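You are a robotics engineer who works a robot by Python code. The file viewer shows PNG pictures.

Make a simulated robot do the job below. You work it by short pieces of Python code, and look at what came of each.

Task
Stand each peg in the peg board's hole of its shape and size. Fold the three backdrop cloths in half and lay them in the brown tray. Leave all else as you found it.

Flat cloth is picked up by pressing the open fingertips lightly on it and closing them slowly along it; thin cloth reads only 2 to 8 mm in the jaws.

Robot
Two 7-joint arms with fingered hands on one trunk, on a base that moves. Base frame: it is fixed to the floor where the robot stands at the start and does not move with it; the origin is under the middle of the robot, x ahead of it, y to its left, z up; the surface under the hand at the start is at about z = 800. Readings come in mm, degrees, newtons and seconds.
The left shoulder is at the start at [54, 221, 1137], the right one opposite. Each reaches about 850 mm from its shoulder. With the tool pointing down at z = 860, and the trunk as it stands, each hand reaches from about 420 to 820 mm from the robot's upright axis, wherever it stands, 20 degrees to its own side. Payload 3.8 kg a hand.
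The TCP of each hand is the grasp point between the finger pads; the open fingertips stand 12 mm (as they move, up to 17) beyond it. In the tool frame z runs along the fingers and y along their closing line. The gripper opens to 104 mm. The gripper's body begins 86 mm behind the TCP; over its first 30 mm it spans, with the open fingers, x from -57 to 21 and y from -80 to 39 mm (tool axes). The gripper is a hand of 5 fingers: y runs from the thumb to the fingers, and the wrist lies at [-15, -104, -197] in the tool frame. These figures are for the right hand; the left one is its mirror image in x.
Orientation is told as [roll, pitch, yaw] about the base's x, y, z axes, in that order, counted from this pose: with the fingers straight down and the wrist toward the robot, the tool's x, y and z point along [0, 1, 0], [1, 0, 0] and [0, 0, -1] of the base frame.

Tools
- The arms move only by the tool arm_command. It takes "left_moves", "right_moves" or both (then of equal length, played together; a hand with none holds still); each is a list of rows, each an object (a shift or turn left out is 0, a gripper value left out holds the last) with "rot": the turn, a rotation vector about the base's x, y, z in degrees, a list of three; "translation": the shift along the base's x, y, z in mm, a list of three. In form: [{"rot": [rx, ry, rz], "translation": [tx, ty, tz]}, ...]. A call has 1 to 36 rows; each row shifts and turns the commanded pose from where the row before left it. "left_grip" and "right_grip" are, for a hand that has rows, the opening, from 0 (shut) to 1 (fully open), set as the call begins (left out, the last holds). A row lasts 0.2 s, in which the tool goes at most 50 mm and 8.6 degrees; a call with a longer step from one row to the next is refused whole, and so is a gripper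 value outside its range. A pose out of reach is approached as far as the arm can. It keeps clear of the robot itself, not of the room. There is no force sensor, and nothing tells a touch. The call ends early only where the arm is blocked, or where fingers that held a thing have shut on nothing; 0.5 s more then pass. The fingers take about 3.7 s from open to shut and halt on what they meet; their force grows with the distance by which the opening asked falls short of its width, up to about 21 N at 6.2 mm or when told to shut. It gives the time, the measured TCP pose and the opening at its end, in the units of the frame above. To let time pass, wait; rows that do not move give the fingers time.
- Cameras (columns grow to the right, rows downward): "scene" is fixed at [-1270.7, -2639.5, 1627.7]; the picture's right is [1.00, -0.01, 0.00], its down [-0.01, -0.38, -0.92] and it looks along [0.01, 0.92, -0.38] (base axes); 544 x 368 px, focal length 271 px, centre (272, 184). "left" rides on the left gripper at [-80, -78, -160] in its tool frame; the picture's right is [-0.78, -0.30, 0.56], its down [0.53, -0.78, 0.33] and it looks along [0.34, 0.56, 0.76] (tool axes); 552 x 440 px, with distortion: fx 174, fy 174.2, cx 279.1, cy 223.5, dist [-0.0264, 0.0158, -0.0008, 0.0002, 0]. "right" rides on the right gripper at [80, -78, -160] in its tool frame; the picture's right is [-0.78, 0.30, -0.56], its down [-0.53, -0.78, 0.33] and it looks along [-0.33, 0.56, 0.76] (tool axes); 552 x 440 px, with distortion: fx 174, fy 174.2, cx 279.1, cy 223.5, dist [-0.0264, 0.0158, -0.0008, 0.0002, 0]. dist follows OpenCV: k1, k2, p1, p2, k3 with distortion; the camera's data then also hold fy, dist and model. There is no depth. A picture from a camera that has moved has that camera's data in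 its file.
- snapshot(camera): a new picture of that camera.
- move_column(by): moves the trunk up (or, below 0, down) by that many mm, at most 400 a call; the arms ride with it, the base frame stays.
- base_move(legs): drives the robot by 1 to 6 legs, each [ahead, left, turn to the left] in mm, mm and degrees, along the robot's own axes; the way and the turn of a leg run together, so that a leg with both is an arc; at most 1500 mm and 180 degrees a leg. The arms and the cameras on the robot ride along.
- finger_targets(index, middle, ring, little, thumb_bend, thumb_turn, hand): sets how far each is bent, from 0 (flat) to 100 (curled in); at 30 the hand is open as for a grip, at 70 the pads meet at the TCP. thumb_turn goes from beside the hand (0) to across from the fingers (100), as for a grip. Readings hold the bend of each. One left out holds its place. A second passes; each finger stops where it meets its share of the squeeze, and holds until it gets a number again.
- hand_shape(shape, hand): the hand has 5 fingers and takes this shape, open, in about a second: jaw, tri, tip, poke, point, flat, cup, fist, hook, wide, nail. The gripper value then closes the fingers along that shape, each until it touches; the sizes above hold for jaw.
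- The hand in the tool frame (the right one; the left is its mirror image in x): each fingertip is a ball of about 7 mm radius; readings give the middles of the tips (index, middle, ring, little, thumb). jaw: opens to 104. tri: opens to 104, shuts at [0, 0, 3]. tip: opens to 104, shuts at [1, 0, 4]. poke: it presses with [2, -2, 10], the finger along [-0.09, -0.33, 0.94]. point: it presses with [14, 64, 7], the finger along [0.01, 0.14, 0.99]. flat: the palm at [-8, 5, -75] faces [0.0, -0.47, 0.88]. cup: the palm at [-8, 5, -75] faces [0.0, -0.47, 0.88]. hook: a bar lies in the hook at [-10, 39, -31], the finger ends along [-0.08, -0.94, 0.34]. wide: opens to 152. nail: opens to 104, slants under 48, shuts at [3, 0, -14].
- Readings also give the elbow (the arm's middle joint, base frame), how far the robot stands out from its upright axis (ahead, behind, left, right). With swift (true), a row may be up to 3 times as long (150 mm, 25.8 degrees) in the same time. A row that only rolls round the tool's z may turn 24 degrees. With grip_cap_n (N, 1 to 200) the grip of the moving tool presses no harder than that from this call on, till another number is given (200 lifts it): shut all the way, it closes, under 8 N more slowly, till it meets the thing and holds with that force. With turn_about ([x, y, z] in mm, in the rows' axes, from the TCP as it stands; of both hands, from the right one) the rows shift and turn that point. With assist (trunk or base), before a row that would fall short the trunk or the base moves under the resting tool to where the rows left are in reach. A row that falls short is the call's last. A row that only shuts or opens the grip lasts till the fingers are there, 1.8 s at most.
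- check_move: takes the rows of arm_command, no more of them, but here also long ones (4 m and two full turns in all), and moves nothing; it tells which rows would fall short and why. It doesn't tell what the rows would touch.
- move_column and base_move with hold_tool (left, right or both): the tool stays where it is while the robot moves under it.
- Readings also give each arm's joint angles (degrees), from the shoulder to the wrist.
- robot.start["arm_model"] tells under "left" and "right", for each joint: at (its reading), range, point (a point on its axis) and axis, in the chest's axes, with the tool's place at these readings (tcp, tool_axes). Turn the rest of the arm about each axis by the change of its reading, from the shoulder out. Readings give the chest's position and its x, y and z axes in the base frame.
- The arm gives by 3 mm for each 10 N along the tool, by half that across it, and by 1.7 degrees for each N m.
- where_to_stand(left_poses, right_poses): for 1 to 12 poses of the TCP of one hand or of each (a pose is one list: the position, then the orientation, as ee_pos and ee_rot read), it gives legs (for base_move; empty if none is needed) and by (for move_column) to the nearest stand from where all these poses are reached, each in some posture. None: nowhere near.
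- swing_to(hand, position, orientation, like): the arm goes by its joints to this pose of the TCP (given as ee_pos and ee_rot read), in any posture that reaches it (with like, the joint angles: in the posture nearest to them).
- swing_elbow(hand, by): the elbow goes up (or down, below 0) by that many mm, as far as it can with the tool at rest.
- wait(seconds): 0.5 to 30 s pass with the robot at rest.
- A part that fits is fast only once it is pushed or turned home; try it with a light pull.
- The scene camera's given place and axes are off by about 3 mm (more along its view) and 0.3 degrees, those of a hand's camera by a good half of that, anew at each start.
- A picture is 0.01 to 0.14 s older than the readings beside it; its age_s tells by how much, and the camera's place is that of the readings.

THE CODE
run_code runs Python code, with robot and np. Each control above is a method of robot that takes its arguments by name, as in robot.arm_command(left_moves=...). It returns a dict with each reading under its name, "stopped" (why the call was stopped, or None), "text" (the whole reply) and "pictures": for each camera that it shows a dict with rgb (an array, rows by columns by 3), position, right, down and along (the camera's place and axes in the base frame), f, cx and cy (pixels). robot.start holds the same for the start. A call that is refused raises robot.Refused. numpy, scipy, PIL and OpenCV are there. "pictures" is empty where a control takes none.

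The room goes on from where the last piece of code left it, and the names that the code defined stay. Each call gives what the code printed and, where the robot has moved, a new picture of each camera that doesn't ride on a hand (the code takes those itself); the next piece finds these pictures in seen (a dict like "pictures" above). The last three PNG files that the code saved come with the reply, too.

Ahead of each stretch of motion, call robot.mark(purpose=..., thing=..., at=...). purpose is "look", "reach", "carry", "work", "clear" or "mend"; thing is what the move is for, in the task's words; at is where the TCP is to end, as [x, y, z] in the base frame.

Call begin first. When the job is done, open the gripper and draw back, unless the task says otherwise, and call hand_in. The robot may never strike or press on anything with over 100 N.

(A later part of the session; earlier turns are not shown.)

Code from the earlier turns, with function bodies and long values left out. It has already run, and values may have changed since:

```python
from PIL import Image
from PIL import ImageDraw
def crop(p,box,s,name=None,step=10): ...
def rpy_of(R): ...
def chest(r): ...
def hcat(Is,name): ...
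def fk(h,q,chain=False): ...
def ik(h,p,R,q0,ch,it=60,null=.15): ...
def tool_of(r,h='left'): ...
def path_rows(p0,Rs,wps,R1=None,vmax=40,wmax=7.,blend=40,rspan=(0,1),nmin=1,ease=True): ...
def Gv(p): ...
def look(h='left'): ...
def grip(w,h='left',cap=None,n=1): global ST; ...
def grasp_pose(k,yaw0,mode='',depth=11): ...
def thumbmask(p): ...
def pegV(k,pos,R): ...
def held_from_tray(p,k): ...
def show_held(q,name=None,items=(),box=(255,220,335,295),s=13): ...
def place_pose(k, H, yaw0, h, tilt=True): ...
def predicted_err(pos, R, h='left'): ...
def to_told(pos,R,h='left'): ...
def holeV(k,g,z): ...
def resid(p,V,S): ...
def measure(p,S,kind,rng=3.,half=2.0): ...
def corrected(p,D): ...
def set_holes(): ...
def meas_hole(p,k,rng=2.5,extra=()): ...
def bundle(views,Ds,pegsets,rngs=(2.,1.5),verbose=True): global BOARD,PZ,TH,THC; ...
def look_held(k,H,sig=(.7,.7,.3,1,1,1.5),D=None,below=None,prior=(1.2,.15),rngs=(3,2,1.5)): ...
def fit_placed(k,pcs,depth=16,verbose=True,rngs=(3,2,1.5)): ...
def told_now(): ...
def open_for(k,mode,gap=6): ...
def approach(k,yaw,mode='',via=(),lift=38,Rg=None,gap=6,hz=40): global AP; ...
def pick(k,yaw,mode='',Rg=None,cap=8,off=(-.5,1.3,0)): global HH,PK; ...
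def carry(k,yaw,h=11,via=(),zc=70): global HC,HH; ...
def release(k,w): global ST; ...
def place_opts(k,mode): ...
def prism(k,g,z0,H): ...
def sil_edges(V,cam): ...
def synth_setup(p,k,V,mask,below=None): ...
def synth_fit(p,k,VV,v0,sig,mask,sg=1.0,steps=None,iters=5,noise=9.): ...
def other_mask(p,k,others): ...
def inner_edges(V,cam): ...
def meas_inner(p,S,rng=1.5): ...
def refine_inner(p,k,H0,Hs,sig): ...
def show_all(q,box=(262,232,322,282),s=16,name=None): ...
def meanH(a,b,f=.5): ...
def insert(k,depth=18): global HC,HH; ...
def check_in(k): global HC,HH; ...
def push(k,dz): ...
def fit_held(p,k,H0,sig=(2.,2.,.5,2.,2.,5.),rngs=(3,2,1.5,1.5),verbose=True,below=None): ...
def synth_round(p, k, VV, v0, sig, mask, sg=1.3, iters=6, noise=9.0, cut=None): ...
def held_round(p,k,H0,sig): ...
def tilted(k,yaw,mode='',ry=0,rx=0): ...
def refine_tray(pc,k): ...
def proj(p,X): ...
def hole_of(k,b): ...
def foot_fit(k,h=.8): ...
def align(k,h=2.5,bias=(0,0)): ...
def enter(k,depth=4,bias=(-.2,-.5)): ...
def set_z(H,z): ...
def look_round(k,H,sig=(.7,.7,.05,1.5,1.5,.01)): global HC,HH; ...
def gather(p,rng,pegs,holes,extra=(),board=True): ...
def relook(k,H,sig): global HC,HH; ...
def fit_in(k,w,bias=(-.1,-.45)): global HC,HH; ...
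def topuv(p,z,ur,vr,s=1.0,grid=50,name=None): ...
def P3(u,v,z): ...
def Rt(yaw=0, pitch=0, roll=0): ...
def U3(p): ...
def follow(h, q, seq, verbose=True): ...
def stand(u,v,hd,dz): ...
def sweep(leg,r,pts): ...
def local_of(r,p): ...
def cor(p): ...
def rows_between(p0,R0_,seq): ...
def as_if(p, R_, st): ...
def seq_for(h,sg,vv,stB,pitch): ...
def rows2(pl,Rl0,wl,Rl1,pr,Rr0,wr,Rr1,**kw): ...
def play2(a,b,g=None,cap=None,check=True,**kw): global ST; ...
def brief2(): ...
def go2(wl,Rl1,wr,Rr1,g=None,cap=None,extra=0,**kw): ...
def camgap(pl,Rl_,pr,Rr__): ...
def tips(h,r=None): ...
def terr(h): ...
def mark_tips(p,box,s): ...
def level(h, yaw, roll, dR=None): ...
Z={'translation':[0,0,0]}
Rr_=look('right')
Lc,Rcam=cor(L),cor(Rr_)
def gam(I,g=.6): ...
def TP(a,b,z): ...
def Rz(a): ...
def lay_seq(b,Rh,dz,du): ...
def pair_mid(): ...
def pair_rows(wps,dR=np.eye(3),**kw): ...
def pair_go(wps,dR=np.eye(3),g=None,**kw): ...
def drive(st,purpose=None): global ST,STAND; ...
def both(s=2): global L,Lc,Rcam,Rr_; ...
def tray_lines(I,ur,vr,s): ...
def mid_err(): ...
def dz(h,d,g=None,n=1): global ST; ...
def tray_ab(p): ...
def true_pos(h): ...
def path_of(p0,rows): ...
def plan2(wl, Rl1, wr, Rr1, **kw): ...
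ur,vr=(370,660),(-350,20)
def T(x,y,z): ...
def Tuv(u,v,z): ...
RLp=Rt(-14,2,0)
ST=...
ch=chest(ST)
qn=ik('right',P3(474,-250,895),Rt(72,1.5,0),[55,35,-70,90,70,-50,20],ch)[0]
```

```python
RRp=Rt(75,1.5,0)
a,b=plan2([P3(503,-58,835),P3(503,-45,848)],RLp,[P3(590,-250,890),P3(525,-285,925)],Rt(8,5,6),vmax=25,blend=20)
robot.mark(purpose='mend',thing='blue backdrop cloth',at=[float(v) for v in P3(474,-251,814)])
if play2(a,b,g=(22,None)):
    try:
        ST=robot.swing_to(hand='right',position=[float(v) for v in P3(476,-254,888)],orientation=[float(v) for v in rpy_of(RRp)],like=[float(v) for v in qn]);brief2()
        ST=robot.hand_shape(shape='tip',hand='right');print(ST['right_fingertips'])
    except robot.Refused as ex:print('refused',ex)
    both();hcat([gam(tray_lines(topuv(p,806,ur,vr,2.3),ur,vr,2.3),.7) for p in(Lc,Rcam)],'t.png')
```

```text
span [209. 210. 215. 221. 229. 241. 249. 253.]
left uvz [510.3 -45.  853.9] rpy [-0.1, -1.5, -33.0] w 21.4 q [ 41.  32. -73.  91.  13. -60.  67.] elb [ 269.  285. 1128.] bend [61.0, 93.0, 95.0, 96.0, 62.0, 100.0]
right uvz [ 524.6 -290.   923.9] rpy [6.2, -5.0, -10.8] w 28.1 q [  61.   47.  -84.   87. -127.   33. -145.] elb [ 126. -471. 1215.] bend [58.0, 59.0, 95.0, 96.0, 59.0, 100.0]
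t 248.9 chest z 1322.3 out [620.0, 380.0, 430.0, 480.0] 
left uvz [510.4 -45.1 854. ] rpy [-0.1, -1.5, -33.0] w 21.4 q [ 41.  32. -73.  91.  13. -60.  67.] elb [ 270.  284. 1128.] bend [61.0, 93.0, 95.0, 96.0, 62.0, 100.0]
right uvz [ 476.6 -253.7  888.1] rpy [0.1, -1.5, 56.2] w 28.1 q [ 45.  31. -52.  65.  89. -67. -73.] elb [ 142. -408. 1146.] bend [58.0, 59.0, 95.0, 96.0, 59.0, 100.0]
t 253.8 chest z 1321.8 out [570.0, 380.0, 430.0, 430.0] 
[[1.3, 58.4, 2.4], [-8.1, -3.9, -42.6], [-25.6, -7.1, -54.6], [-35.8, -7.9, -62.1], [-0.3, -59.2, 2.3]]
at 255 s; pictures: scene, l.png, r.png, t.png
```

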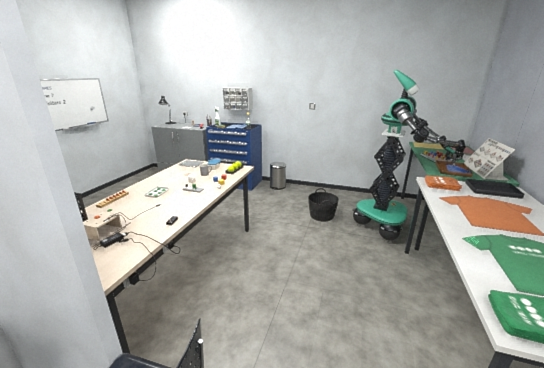

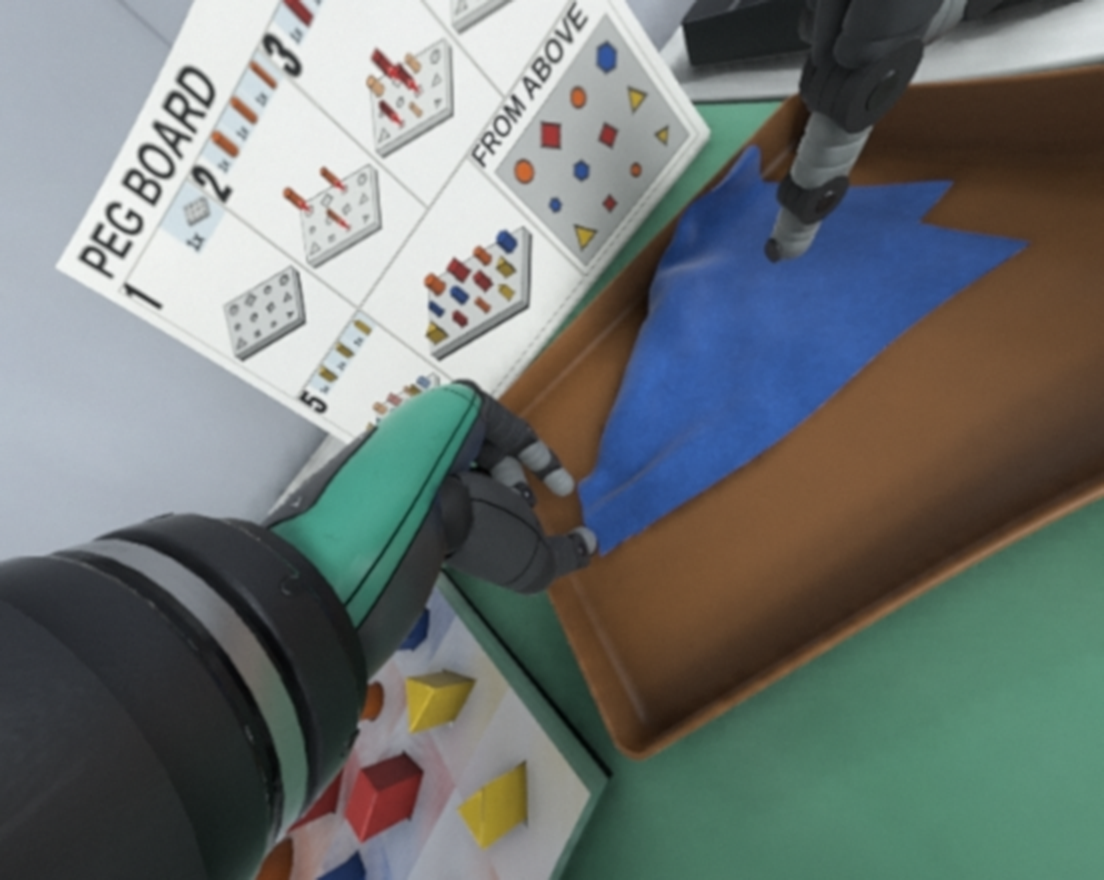

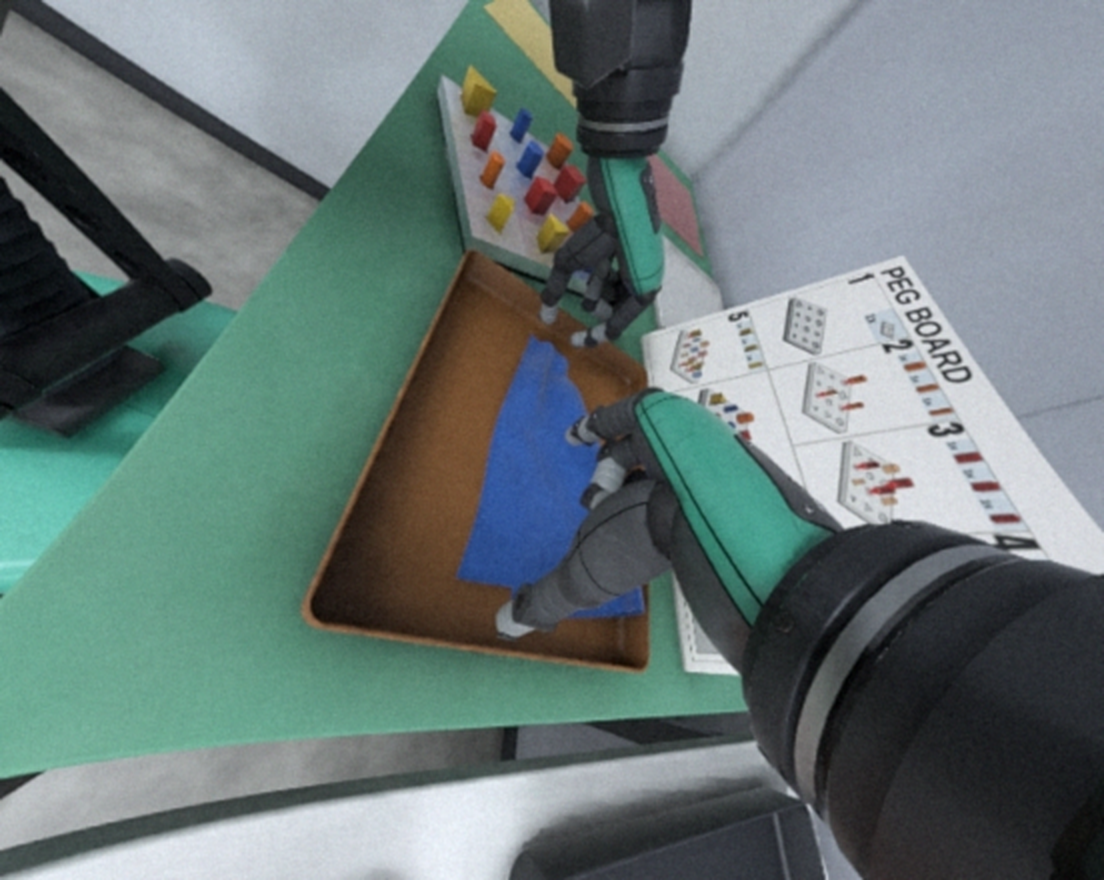

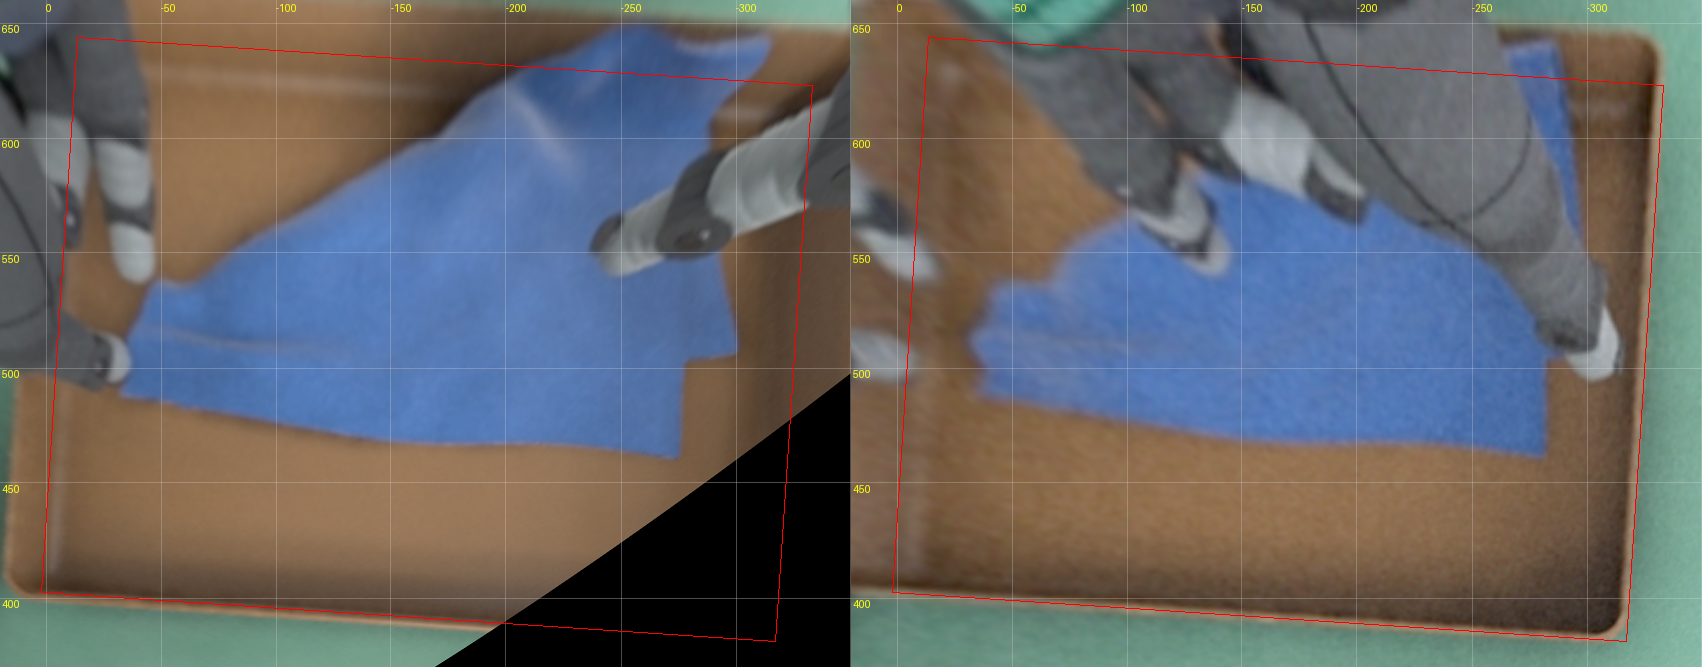

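```python
eL,eR=terr('left'),terr('right');print(eL,eR)
RLp=Rt(-17,1.8,0);RRp=Rt(80,1.5,0)
a,b=plan2([P3(504.5,-42,826),P3(504.5,-42,815.5)],RLp,[P3(472,-255,840),P3(472,-255,819)],RRp,vmax=6,blend=6,rspan=(0,.6))
print(len(a))
zl=ST['left_ee_pos'][2]+sum(r['translation'][2] for r in a);zr=ST['right_ee_pos'][2]+sum(r['translation'][2] for r in b)
play2(a,b,g=(15,20));print('short',ST['left_ee_pos'][2]-zl,ST['right_ee_pos'][2]-zr,[ST[h+'_fingertips'][i] for h in('left','right') for i in(0,4)])
both()
def mark_tips(p,box,s):
    I=gam(crop(p,box,s),.7);d=ImageDraw.Draw(I)
    for h in('left','right'):
        for X_ in (tips(h)+terr(h)[:3])[[0,2]]:
            q=(proj(p,X_)-box[:2]+.5)*s;d.ellipse([q[0]-3,q[1]-3,q[0]+3,q[1]+3],outline=(255,0,0))
    return I
hcat([mark_tips(Lc,(250,215,330,295),8),mark_tips(Lc,(420,50,520,150),7)],'a.png')
```

```text
[-6.43  2.08 -6.39  0.33  0.67 -0.18] [ 2.41  3.51  2.91  0.35 -0.43  0.34]
span [211. 211. 211. 211. 212. 213. 213. 214. 215. 215. 216. 216. 216. 216. 216. 215.]
15
left uvz [510.9 -42.  821.7] rpy [0.2, -1.7, -35.7] w 15.2 q [ 40.  31. -74.  86.  11. -54.  66.] elb [ 264.  280. 1120.] bend [64.0, 93.0, 95.0, 96.0, 64.0, 100.0]
right uvz [ 470.1 -258.9  815.7] rpy [-0.2, -1.3, 61.4] w 18.3 q [ 44.  23. -52.  47.  90. -67. -90.] elb [ 159. -372. 1132.] bend [61.0, 93.0, 95.0, 96.0, 63.0, 100.0]
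t 258.1 chest z 1321.7 out [560.0, 380.0, 420.0, 390.0] 
short -0.18944804048271635 -0.38871559243295906 [[-0.2, 13.6, 4.2], [0.5, -15.4, 3.1], [0.2, 16.5, 4.1], [-0.6, -17.8, 3.0]]
at 258 s; pictures: scene, l.png, r.png, a.png
```

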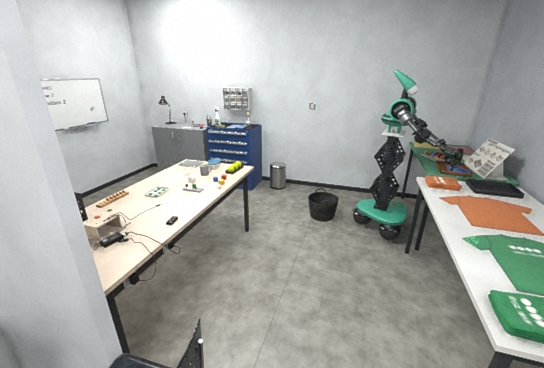

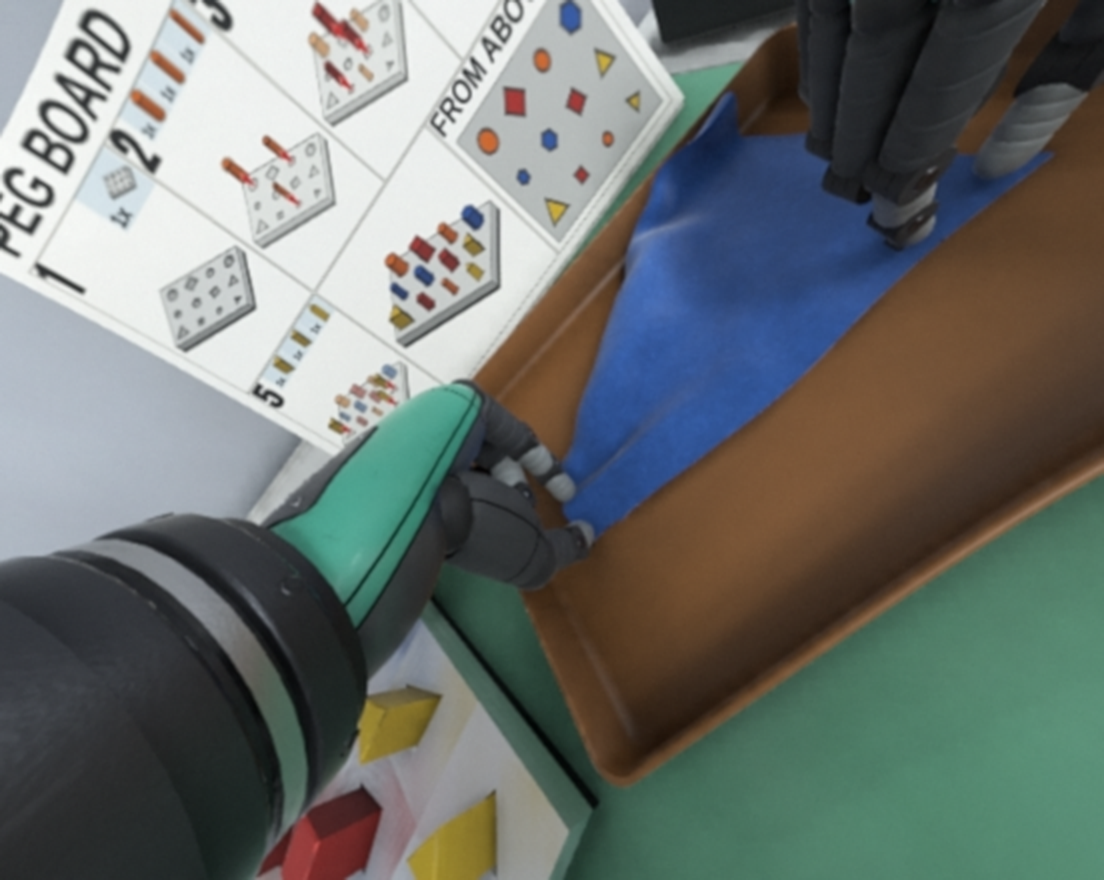

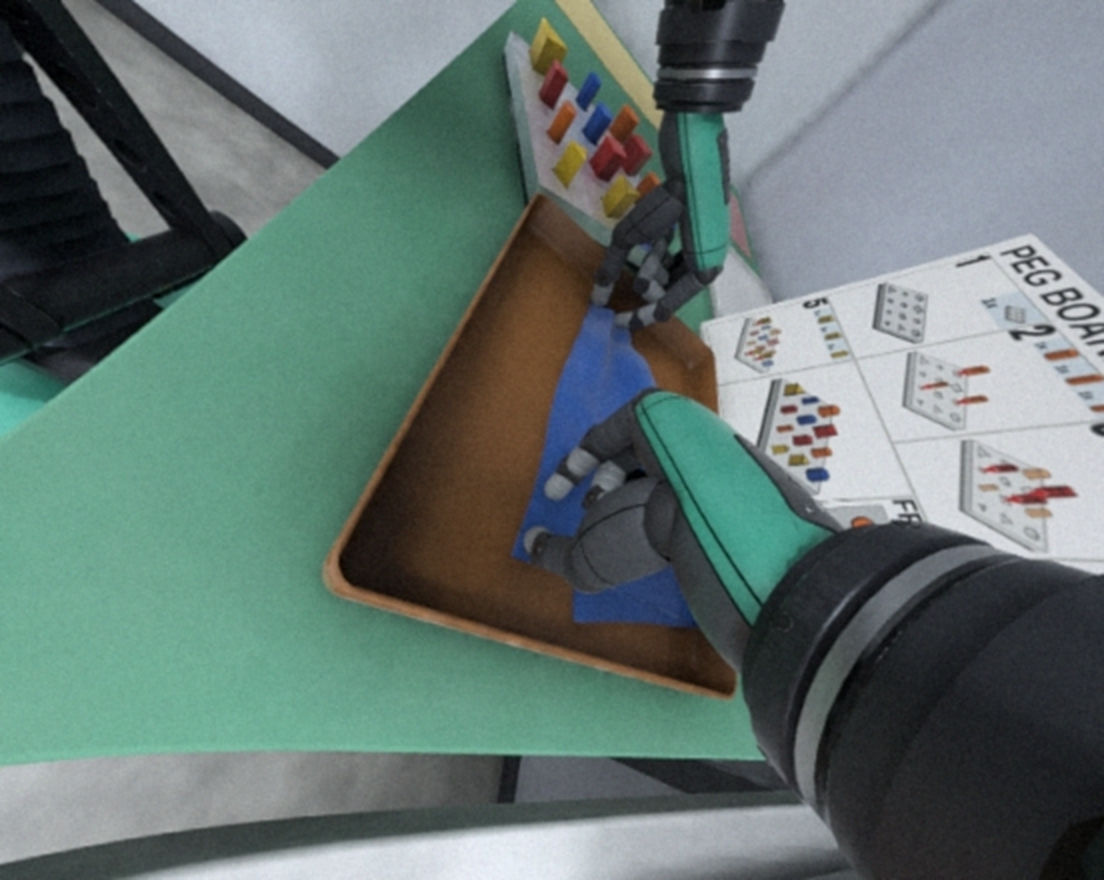

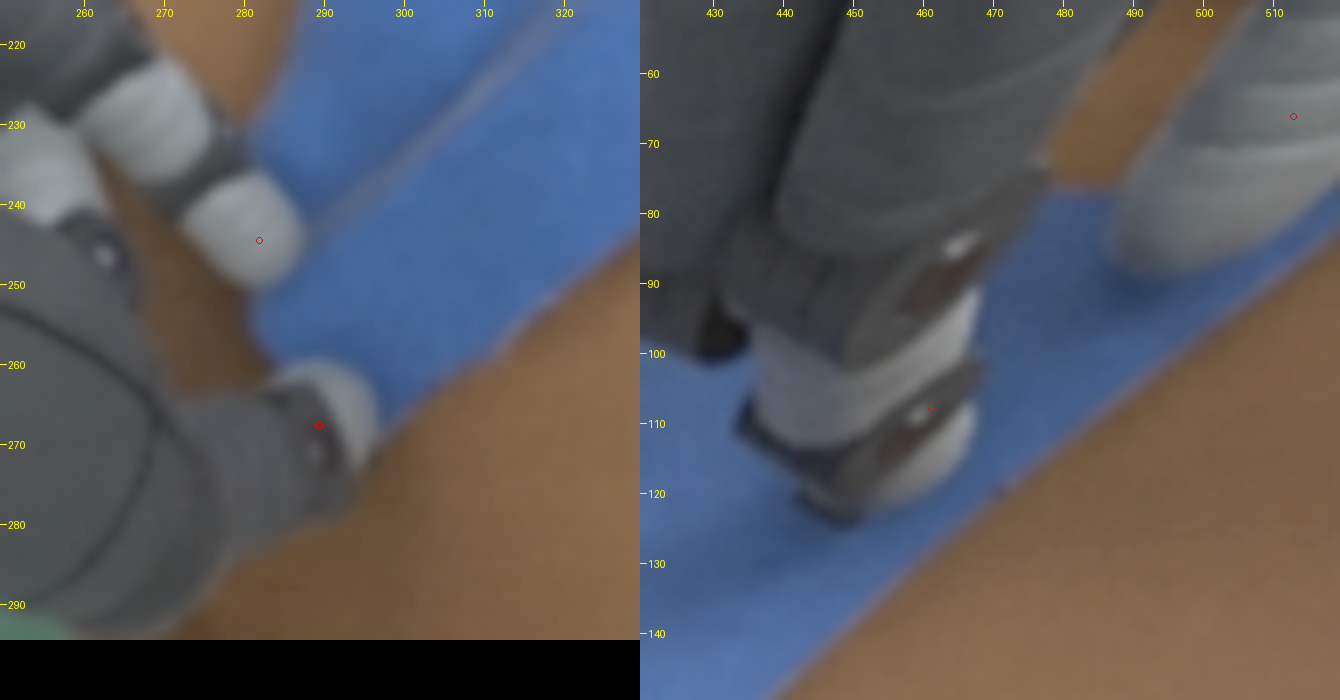

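```python
def dz2(dl,dr,g=None,n=1):
    z=[ST[h+'_ee_pos'][2] for h in('left','right')]
    play2([T(0,0,dl)]+[Z]*(n-1),[T(0,0,dr)]+[Z]*(n-1),g=g,check=False)
    print('give',round(ST['left_ee_pos'][2]-z[0]-dl,2),round(ST['right_ee_pos'][2]-z[1]-dr,2),[ST[h+'_fingertips'][i] for h in('left','right') for i in(0,4)])
dz2(-2.2,-2.5)
```

```text
left uvz [511.1 -42.2 820.1] rpy [0.2, -1.8, -35.7] w 15.6 q [ 40.  31. -74.  86.  11. -53.  66.] elb [ 263.  279. 1120.] bend [64.0, 93.0, 95.0, 96.0, 64.0, 100.0]
right uvz [ 470.5 -258.6  814. ] rpy [-0.2, -1.3, 61.3] w 18.3 q [ 44.  22. -52.  46.  90. -67. -91.] elb [ 160. -370. 1132.] bend [61.0, 93.0, 95.0, 96.0, 63.0, 100.0]
t 258.6 chest z 1321.8 out [560.0, 380.0, 420.0, 380.0] 
give 0.6 0.8 [[-0.2, 13.6, 4.2], [0.5, -15.4, 3.1], [0.2, 16.5, 4.1], [-0.6, -17.8, 3.0]]
at 259 s; pictures: scene
```

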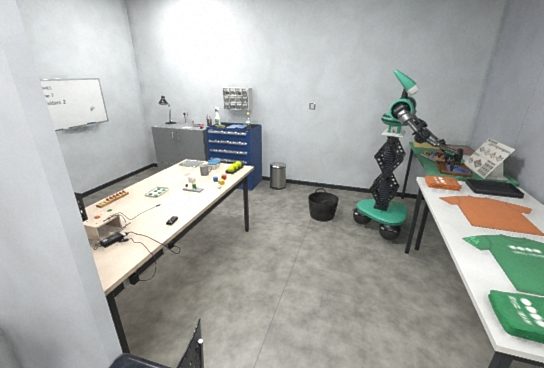

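```python
dz2(-1.,-1.)
dz2(0,0,g=0,n=5);both()
```

```text
left uvz [511.  -42.2 819.9] rpy [0.2, -1.7, -35.7] w 15.6 q [ 40.  31. -74.  85.  11. -53.  66.] elb [ 263.  279. 1120.] bend [64.0, 93.0, 95.0, 96.0, 64.0, 100.0]
right uvz [ 470.4 -258.7  813.7] rpy [-0.2, -1.3, 61.3] w 18.7 q [ 44.  22. -52.  46.  90. -67. -91.] elb [ 160. -370. 1132.] bend [61.0, 93.0, 95.0, 96.0, 62.0, 100.0]
t 259.0 chest z 1321.7 out [560.0, 380.0, 420.0, 380.0] 
give 0.8 0.7 [[-0.2, 13.6, 4.2], [0.5, -15.4, 3.1], [0.2, 16.5, 4.1], [-0.6, -17.8, 3.0]]
left uvz [510.1 -42.7 819.6] rpy [0.1, -1.8, -35.7] w 0.0 q [ 40.  31. -74.  85.  11. -53.  66.] elb [ 263.  279. 1120.] bend [70.0, 100.0, 100.0, 100.0, 70.0, 100.0]
right uvz [ 470.6 -258.1  814.4] rpy [-0.3, -1.4, 61.4] w 0.0 q [ 44.  22. -52.  46.  90. -67. -91.] elb [ 160. -370. 1132.] bend [70.0, 100.0, 100.0, 100.0, 70.0, 100.0]
t 261.7 chest z 1321.5 out [560.0, 380.0, 420.0, 380.0] 
give -0.3 0.7 [[-1.6, 2.6, 4.4], [2.8, -3.6, 2.9], [2.3, 3.7, 4.5], [-0.9, -7.2, 2.4]]
at 262 s; pictures: scene, l.png, r.png
```

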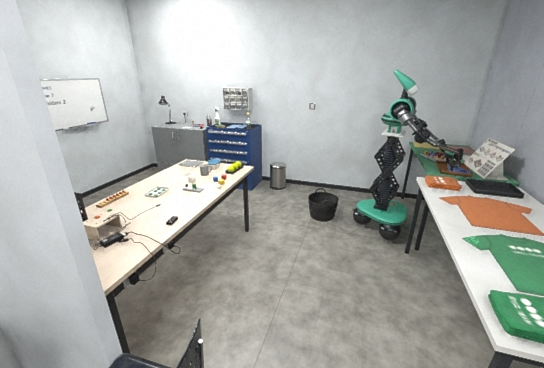

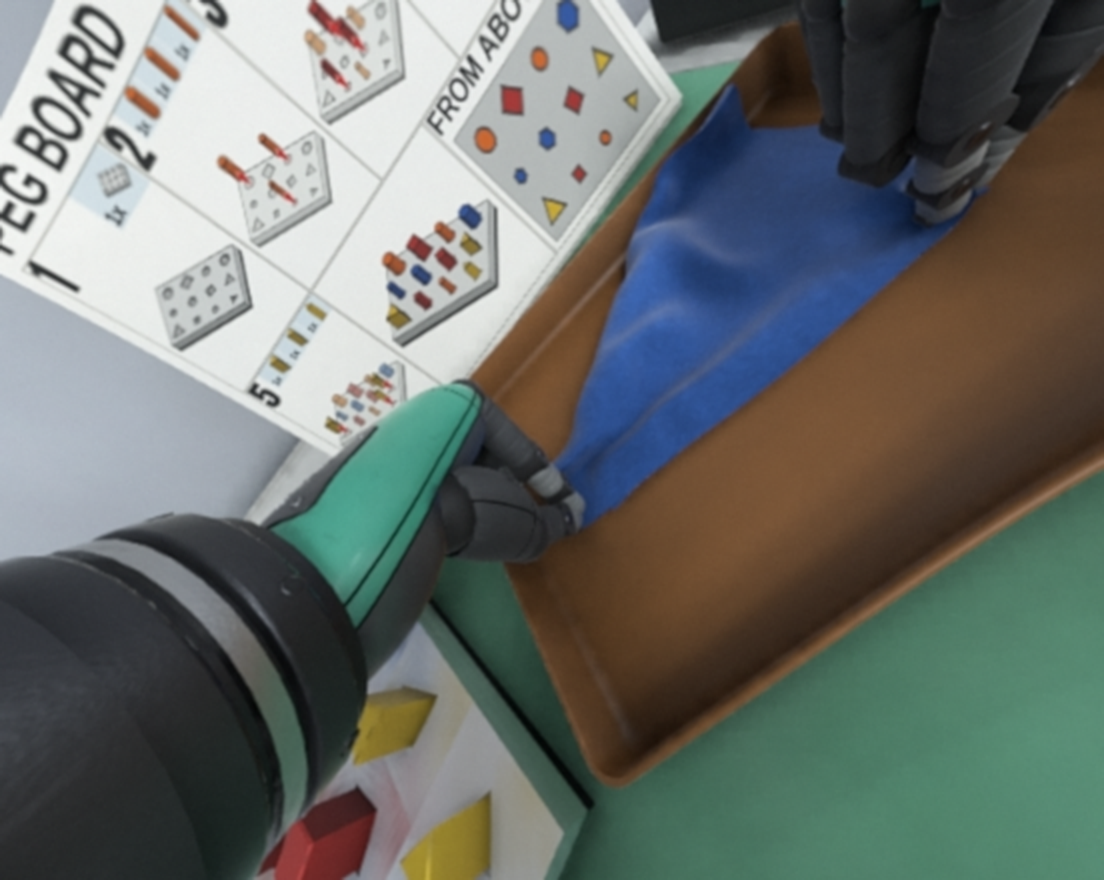

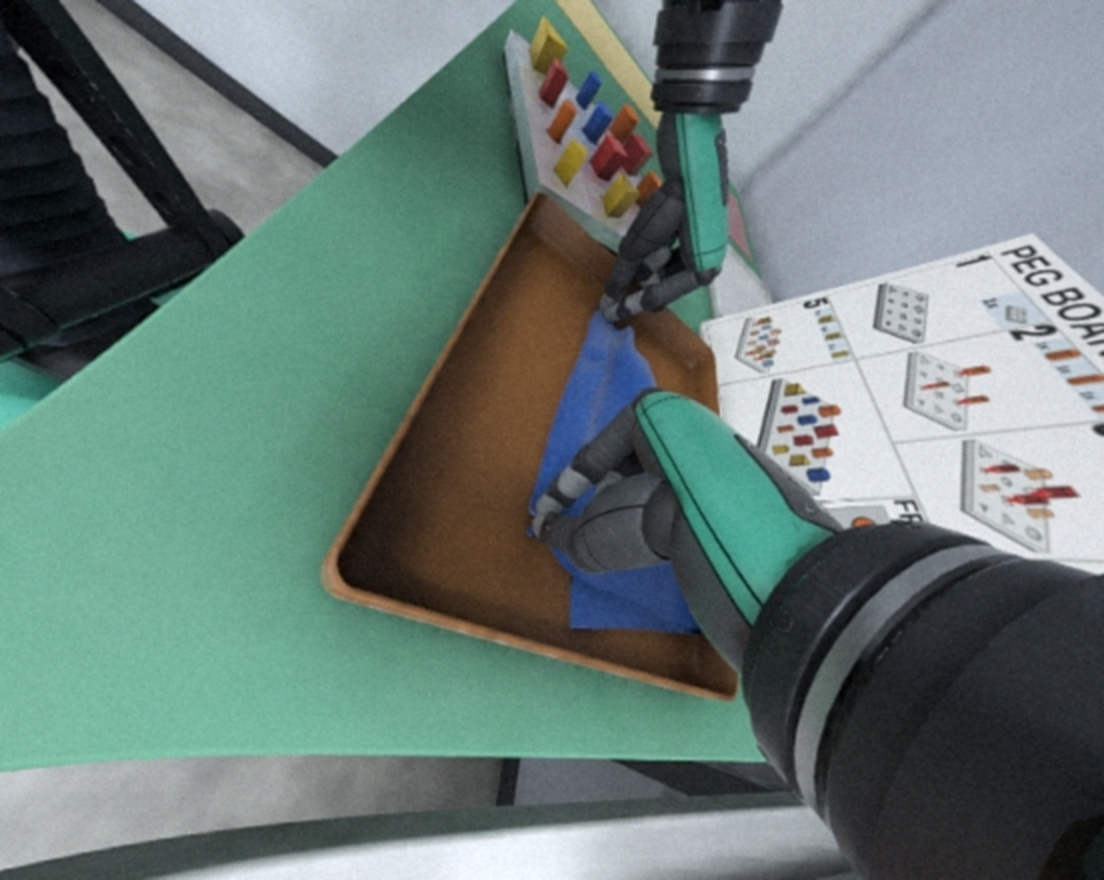

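```python
pl,pr=true_pos('left'),true_pos('right');print(tray_ab(pl),tray_ab(pr))
a,b=plan2([pl+P3(0,-4,12),TP(-40,110,925)],Rt(-17,1.8,0),[pr+P3(0,3,12),TP(-40,-99,925)],Rt(70,1.5,0),vmax=14,blend=10)
robot.mark(purpose='work',thing='blue backdrop cloth',at=[float(v) for v in TP(-40,110,925)])
play2(a,b);both()
```

```text
[-17.61 121.78 813.36] [-34.03 -90.99 817.19]
span [213. 211. 207. 207. 207. 207. 208. 208. 208. 209. 209. 209.]
left uvz [487.8 -52.2 930.4] rpy [0.1, -1.9, -35.7] w 0.0 q [ 45.  37. -71. 106.  18. -70.  64.] elb [ 278.  304. 1148.] bend [70.0, 95.0, 97.0, 98.0, 70.0, 100.0]
right uvz [ 463.8 -266.9  920.5] rpy [0.0, -1.5, 51.4] w 0.0 q [ 43.  38. -51.  76.  88. -66. -64.] elb [ 119. -435. 1154.] bend [74.0, 97.0, 99.0, 100.0, 70.0, 100.0]
t 264.4 chest z 1321.9 out [560.0, 380.0, 440.0, 460.0]
at 264 s; pictures: scene, l.png, r.png
```

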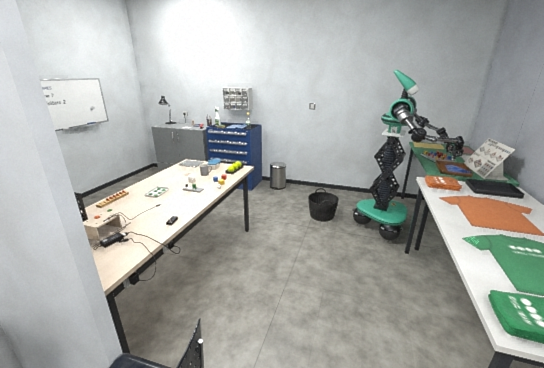

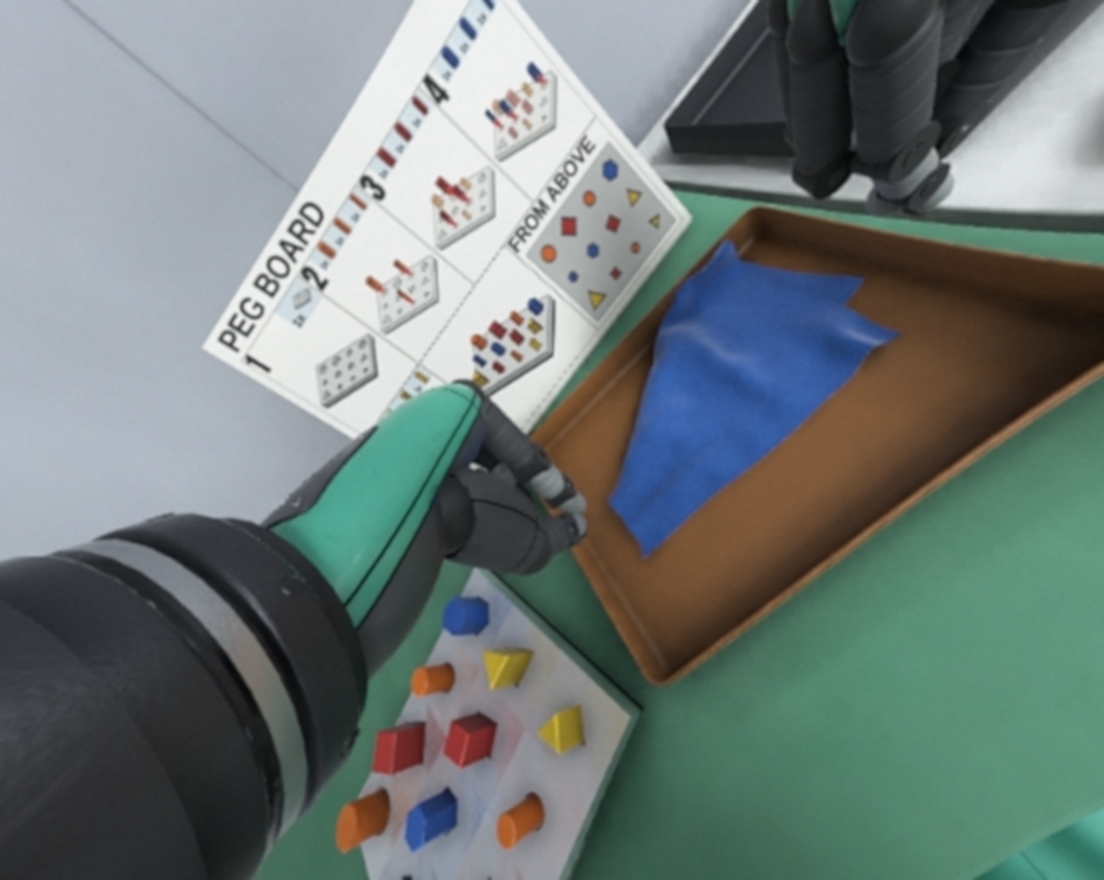

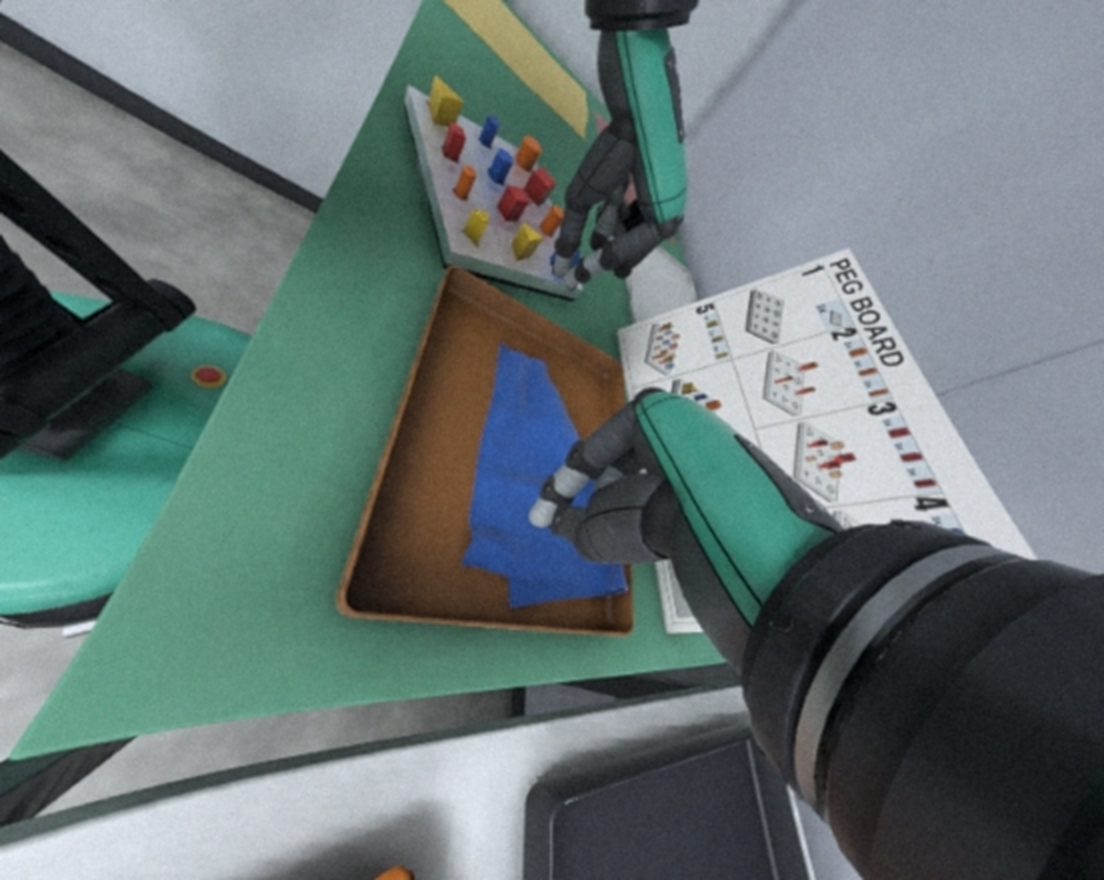

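```python
def avg(h,n=5):
    ps=[look(h) for _ in range(n)];p=dict(ps[0]);p['rgb']=np.mean([q['rgb'] for q in ps],0).round().astype(np.uint8);return cor(p)
La,Ra=avg('left'),avg('right')
def enh(I,lo=20,hi=170):
    x=np.asarray(I).astype(float);return Image.fromarray((255*np.clip((x-lo)/(hi-lo),0,1)).astype(np.uint8))
ur2,vr2=(420,650),(-330,0)
enh(topuv(La,806,ur2,vr2,4.5,grid=25)).save('a.png');enh(topuv(Ra,806,ur2,vr2,4.5,grid=25)).save('b.png')
```

```text
at 267 s; pictures: a.png, b.png
```

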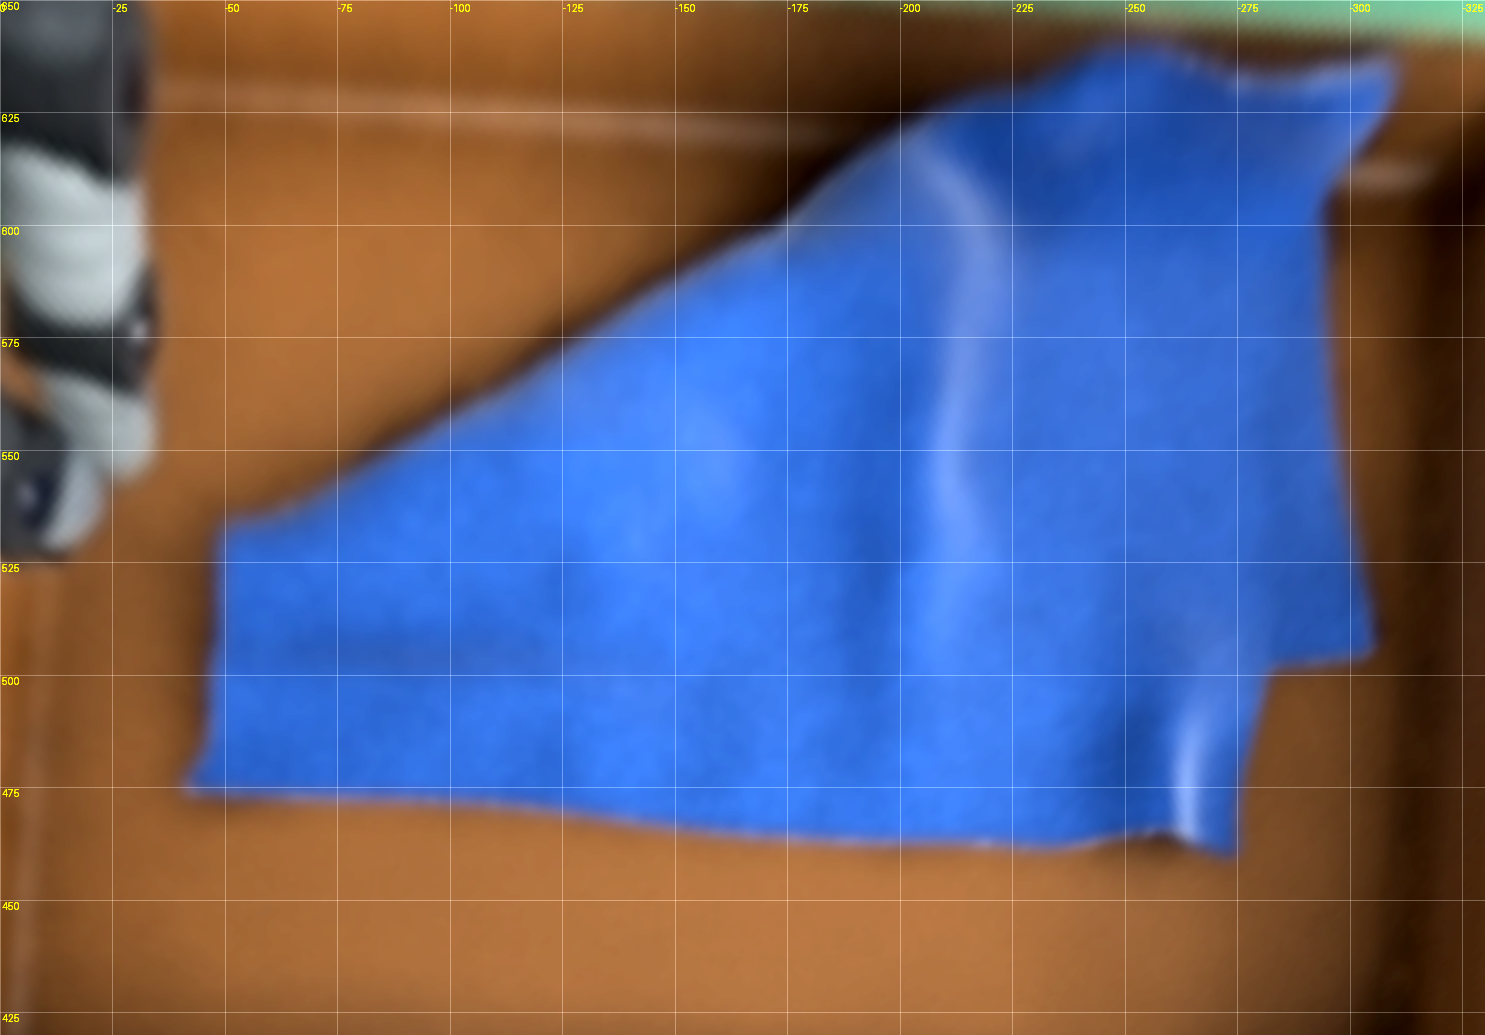

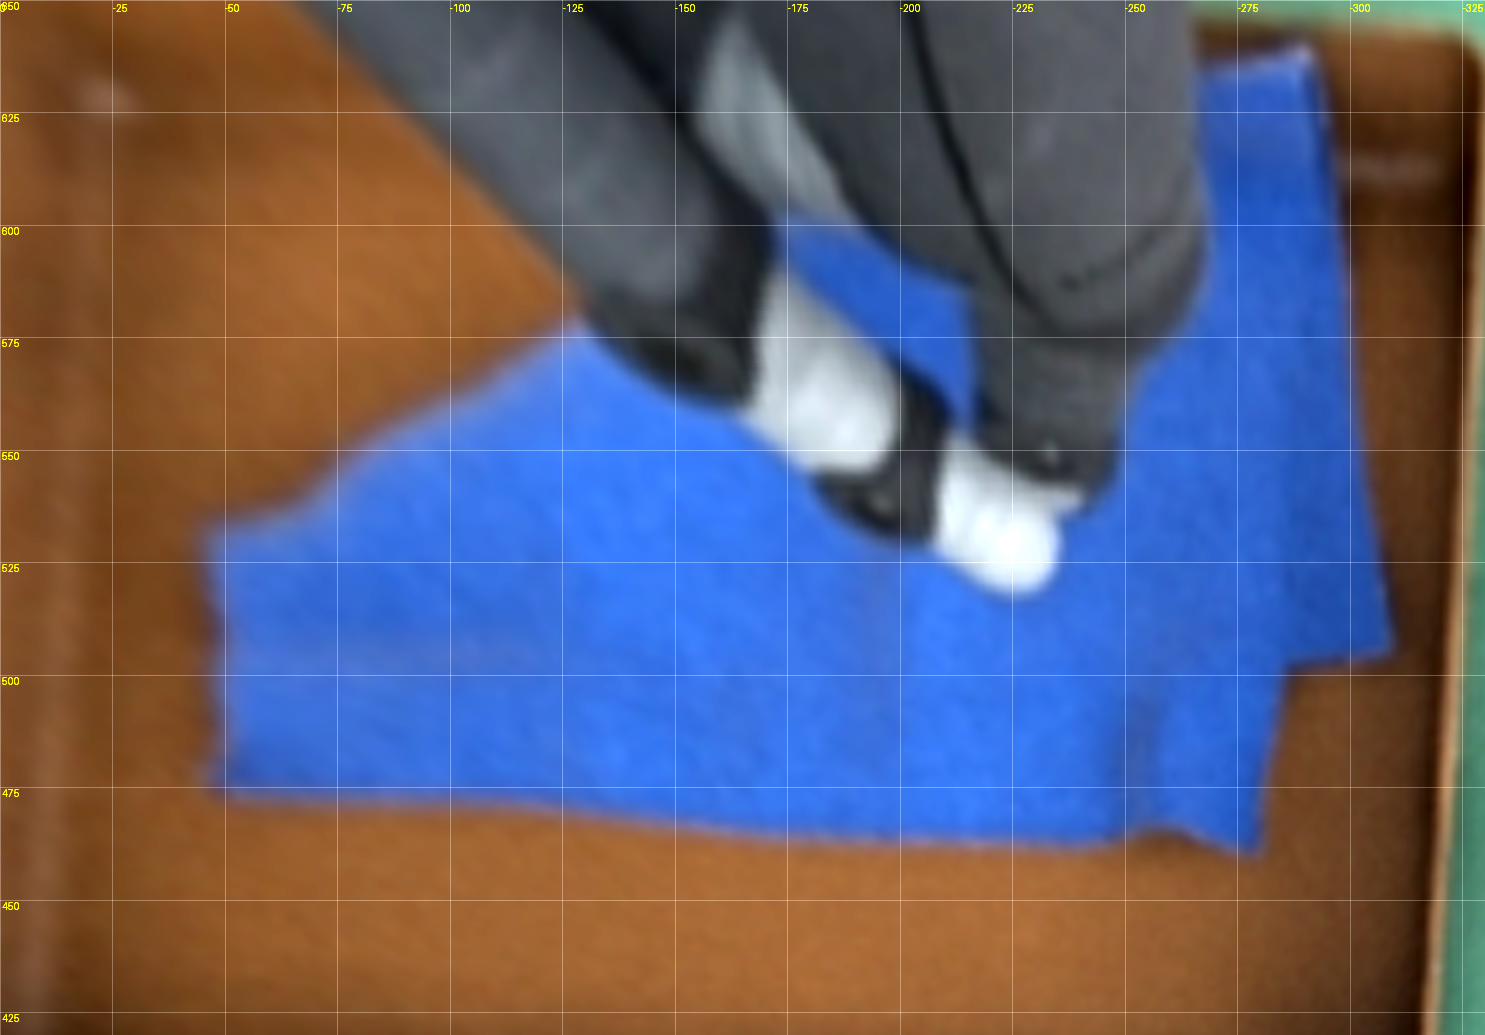

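```python
RRp=Rt(87,1.5,0)
gR=P3(468,-245,817.0)
rows=path_rows(true_pos('right'),tool_of(ST,'right')[1],[gR+[0,0,20],gR],RRp,vmax=14,blend=12,rspan=(0,.7))
rows[-1:]=[{'translation':[v*f for v in rows[-1]['translation']]} for f in(.65,.35)]
zr=ST['right_ee_pos'][2]+sum(r['translation'][2] for r in rows);print(zr,len(rows))
robot.mark(purpose='mend',thing='blue backdrop cloth',at=[float(v) for v in gR])
play2([Z]*len(rows),rows,g=(None,37));print('short',ST['right_ee_pos'][2]-zr,ST['right_fingertips']);both()
gam(crop(Rr_,(230,200,330,300),9),.7).save('a.png')
```

```text
814.1201439258821 11
left uvz [487.8 -52.3 930.3] rpy [0.1, -1.9, -35.7] w 0.0 q [ 45.  37. -71. 106.  18. -70.  64.] elb [ 278.  304. 1148.] bend [70.0, 97.0, 98.0, 99.0, 67.0, 100.0]
right uvz [ 467.1 -248.7  814.3] rpy [0.5, -1.7, 68.0] w 39.0 q [ 46.  19. -53.  41.  90. -71. -97.] elb [ 174. -356. 1137.] bend [55.0, 93.0, 95.0, 96.0, 54.0, 100.0]
t 269.6 chest z 1321.9 out [570.0, 380.0, 440.0, 370.0] 
short 0.17985607411787896 [[-0.7, 26.3, 4.2], [-9.0, -2.8, -46.6], [-25.0, -6.9, -54.7], [-35.8, -8.0, -61.9], [0.2, -26.7, 2.6]]
at 270 s; pictures: scene, l.png, r.png, a.png
```

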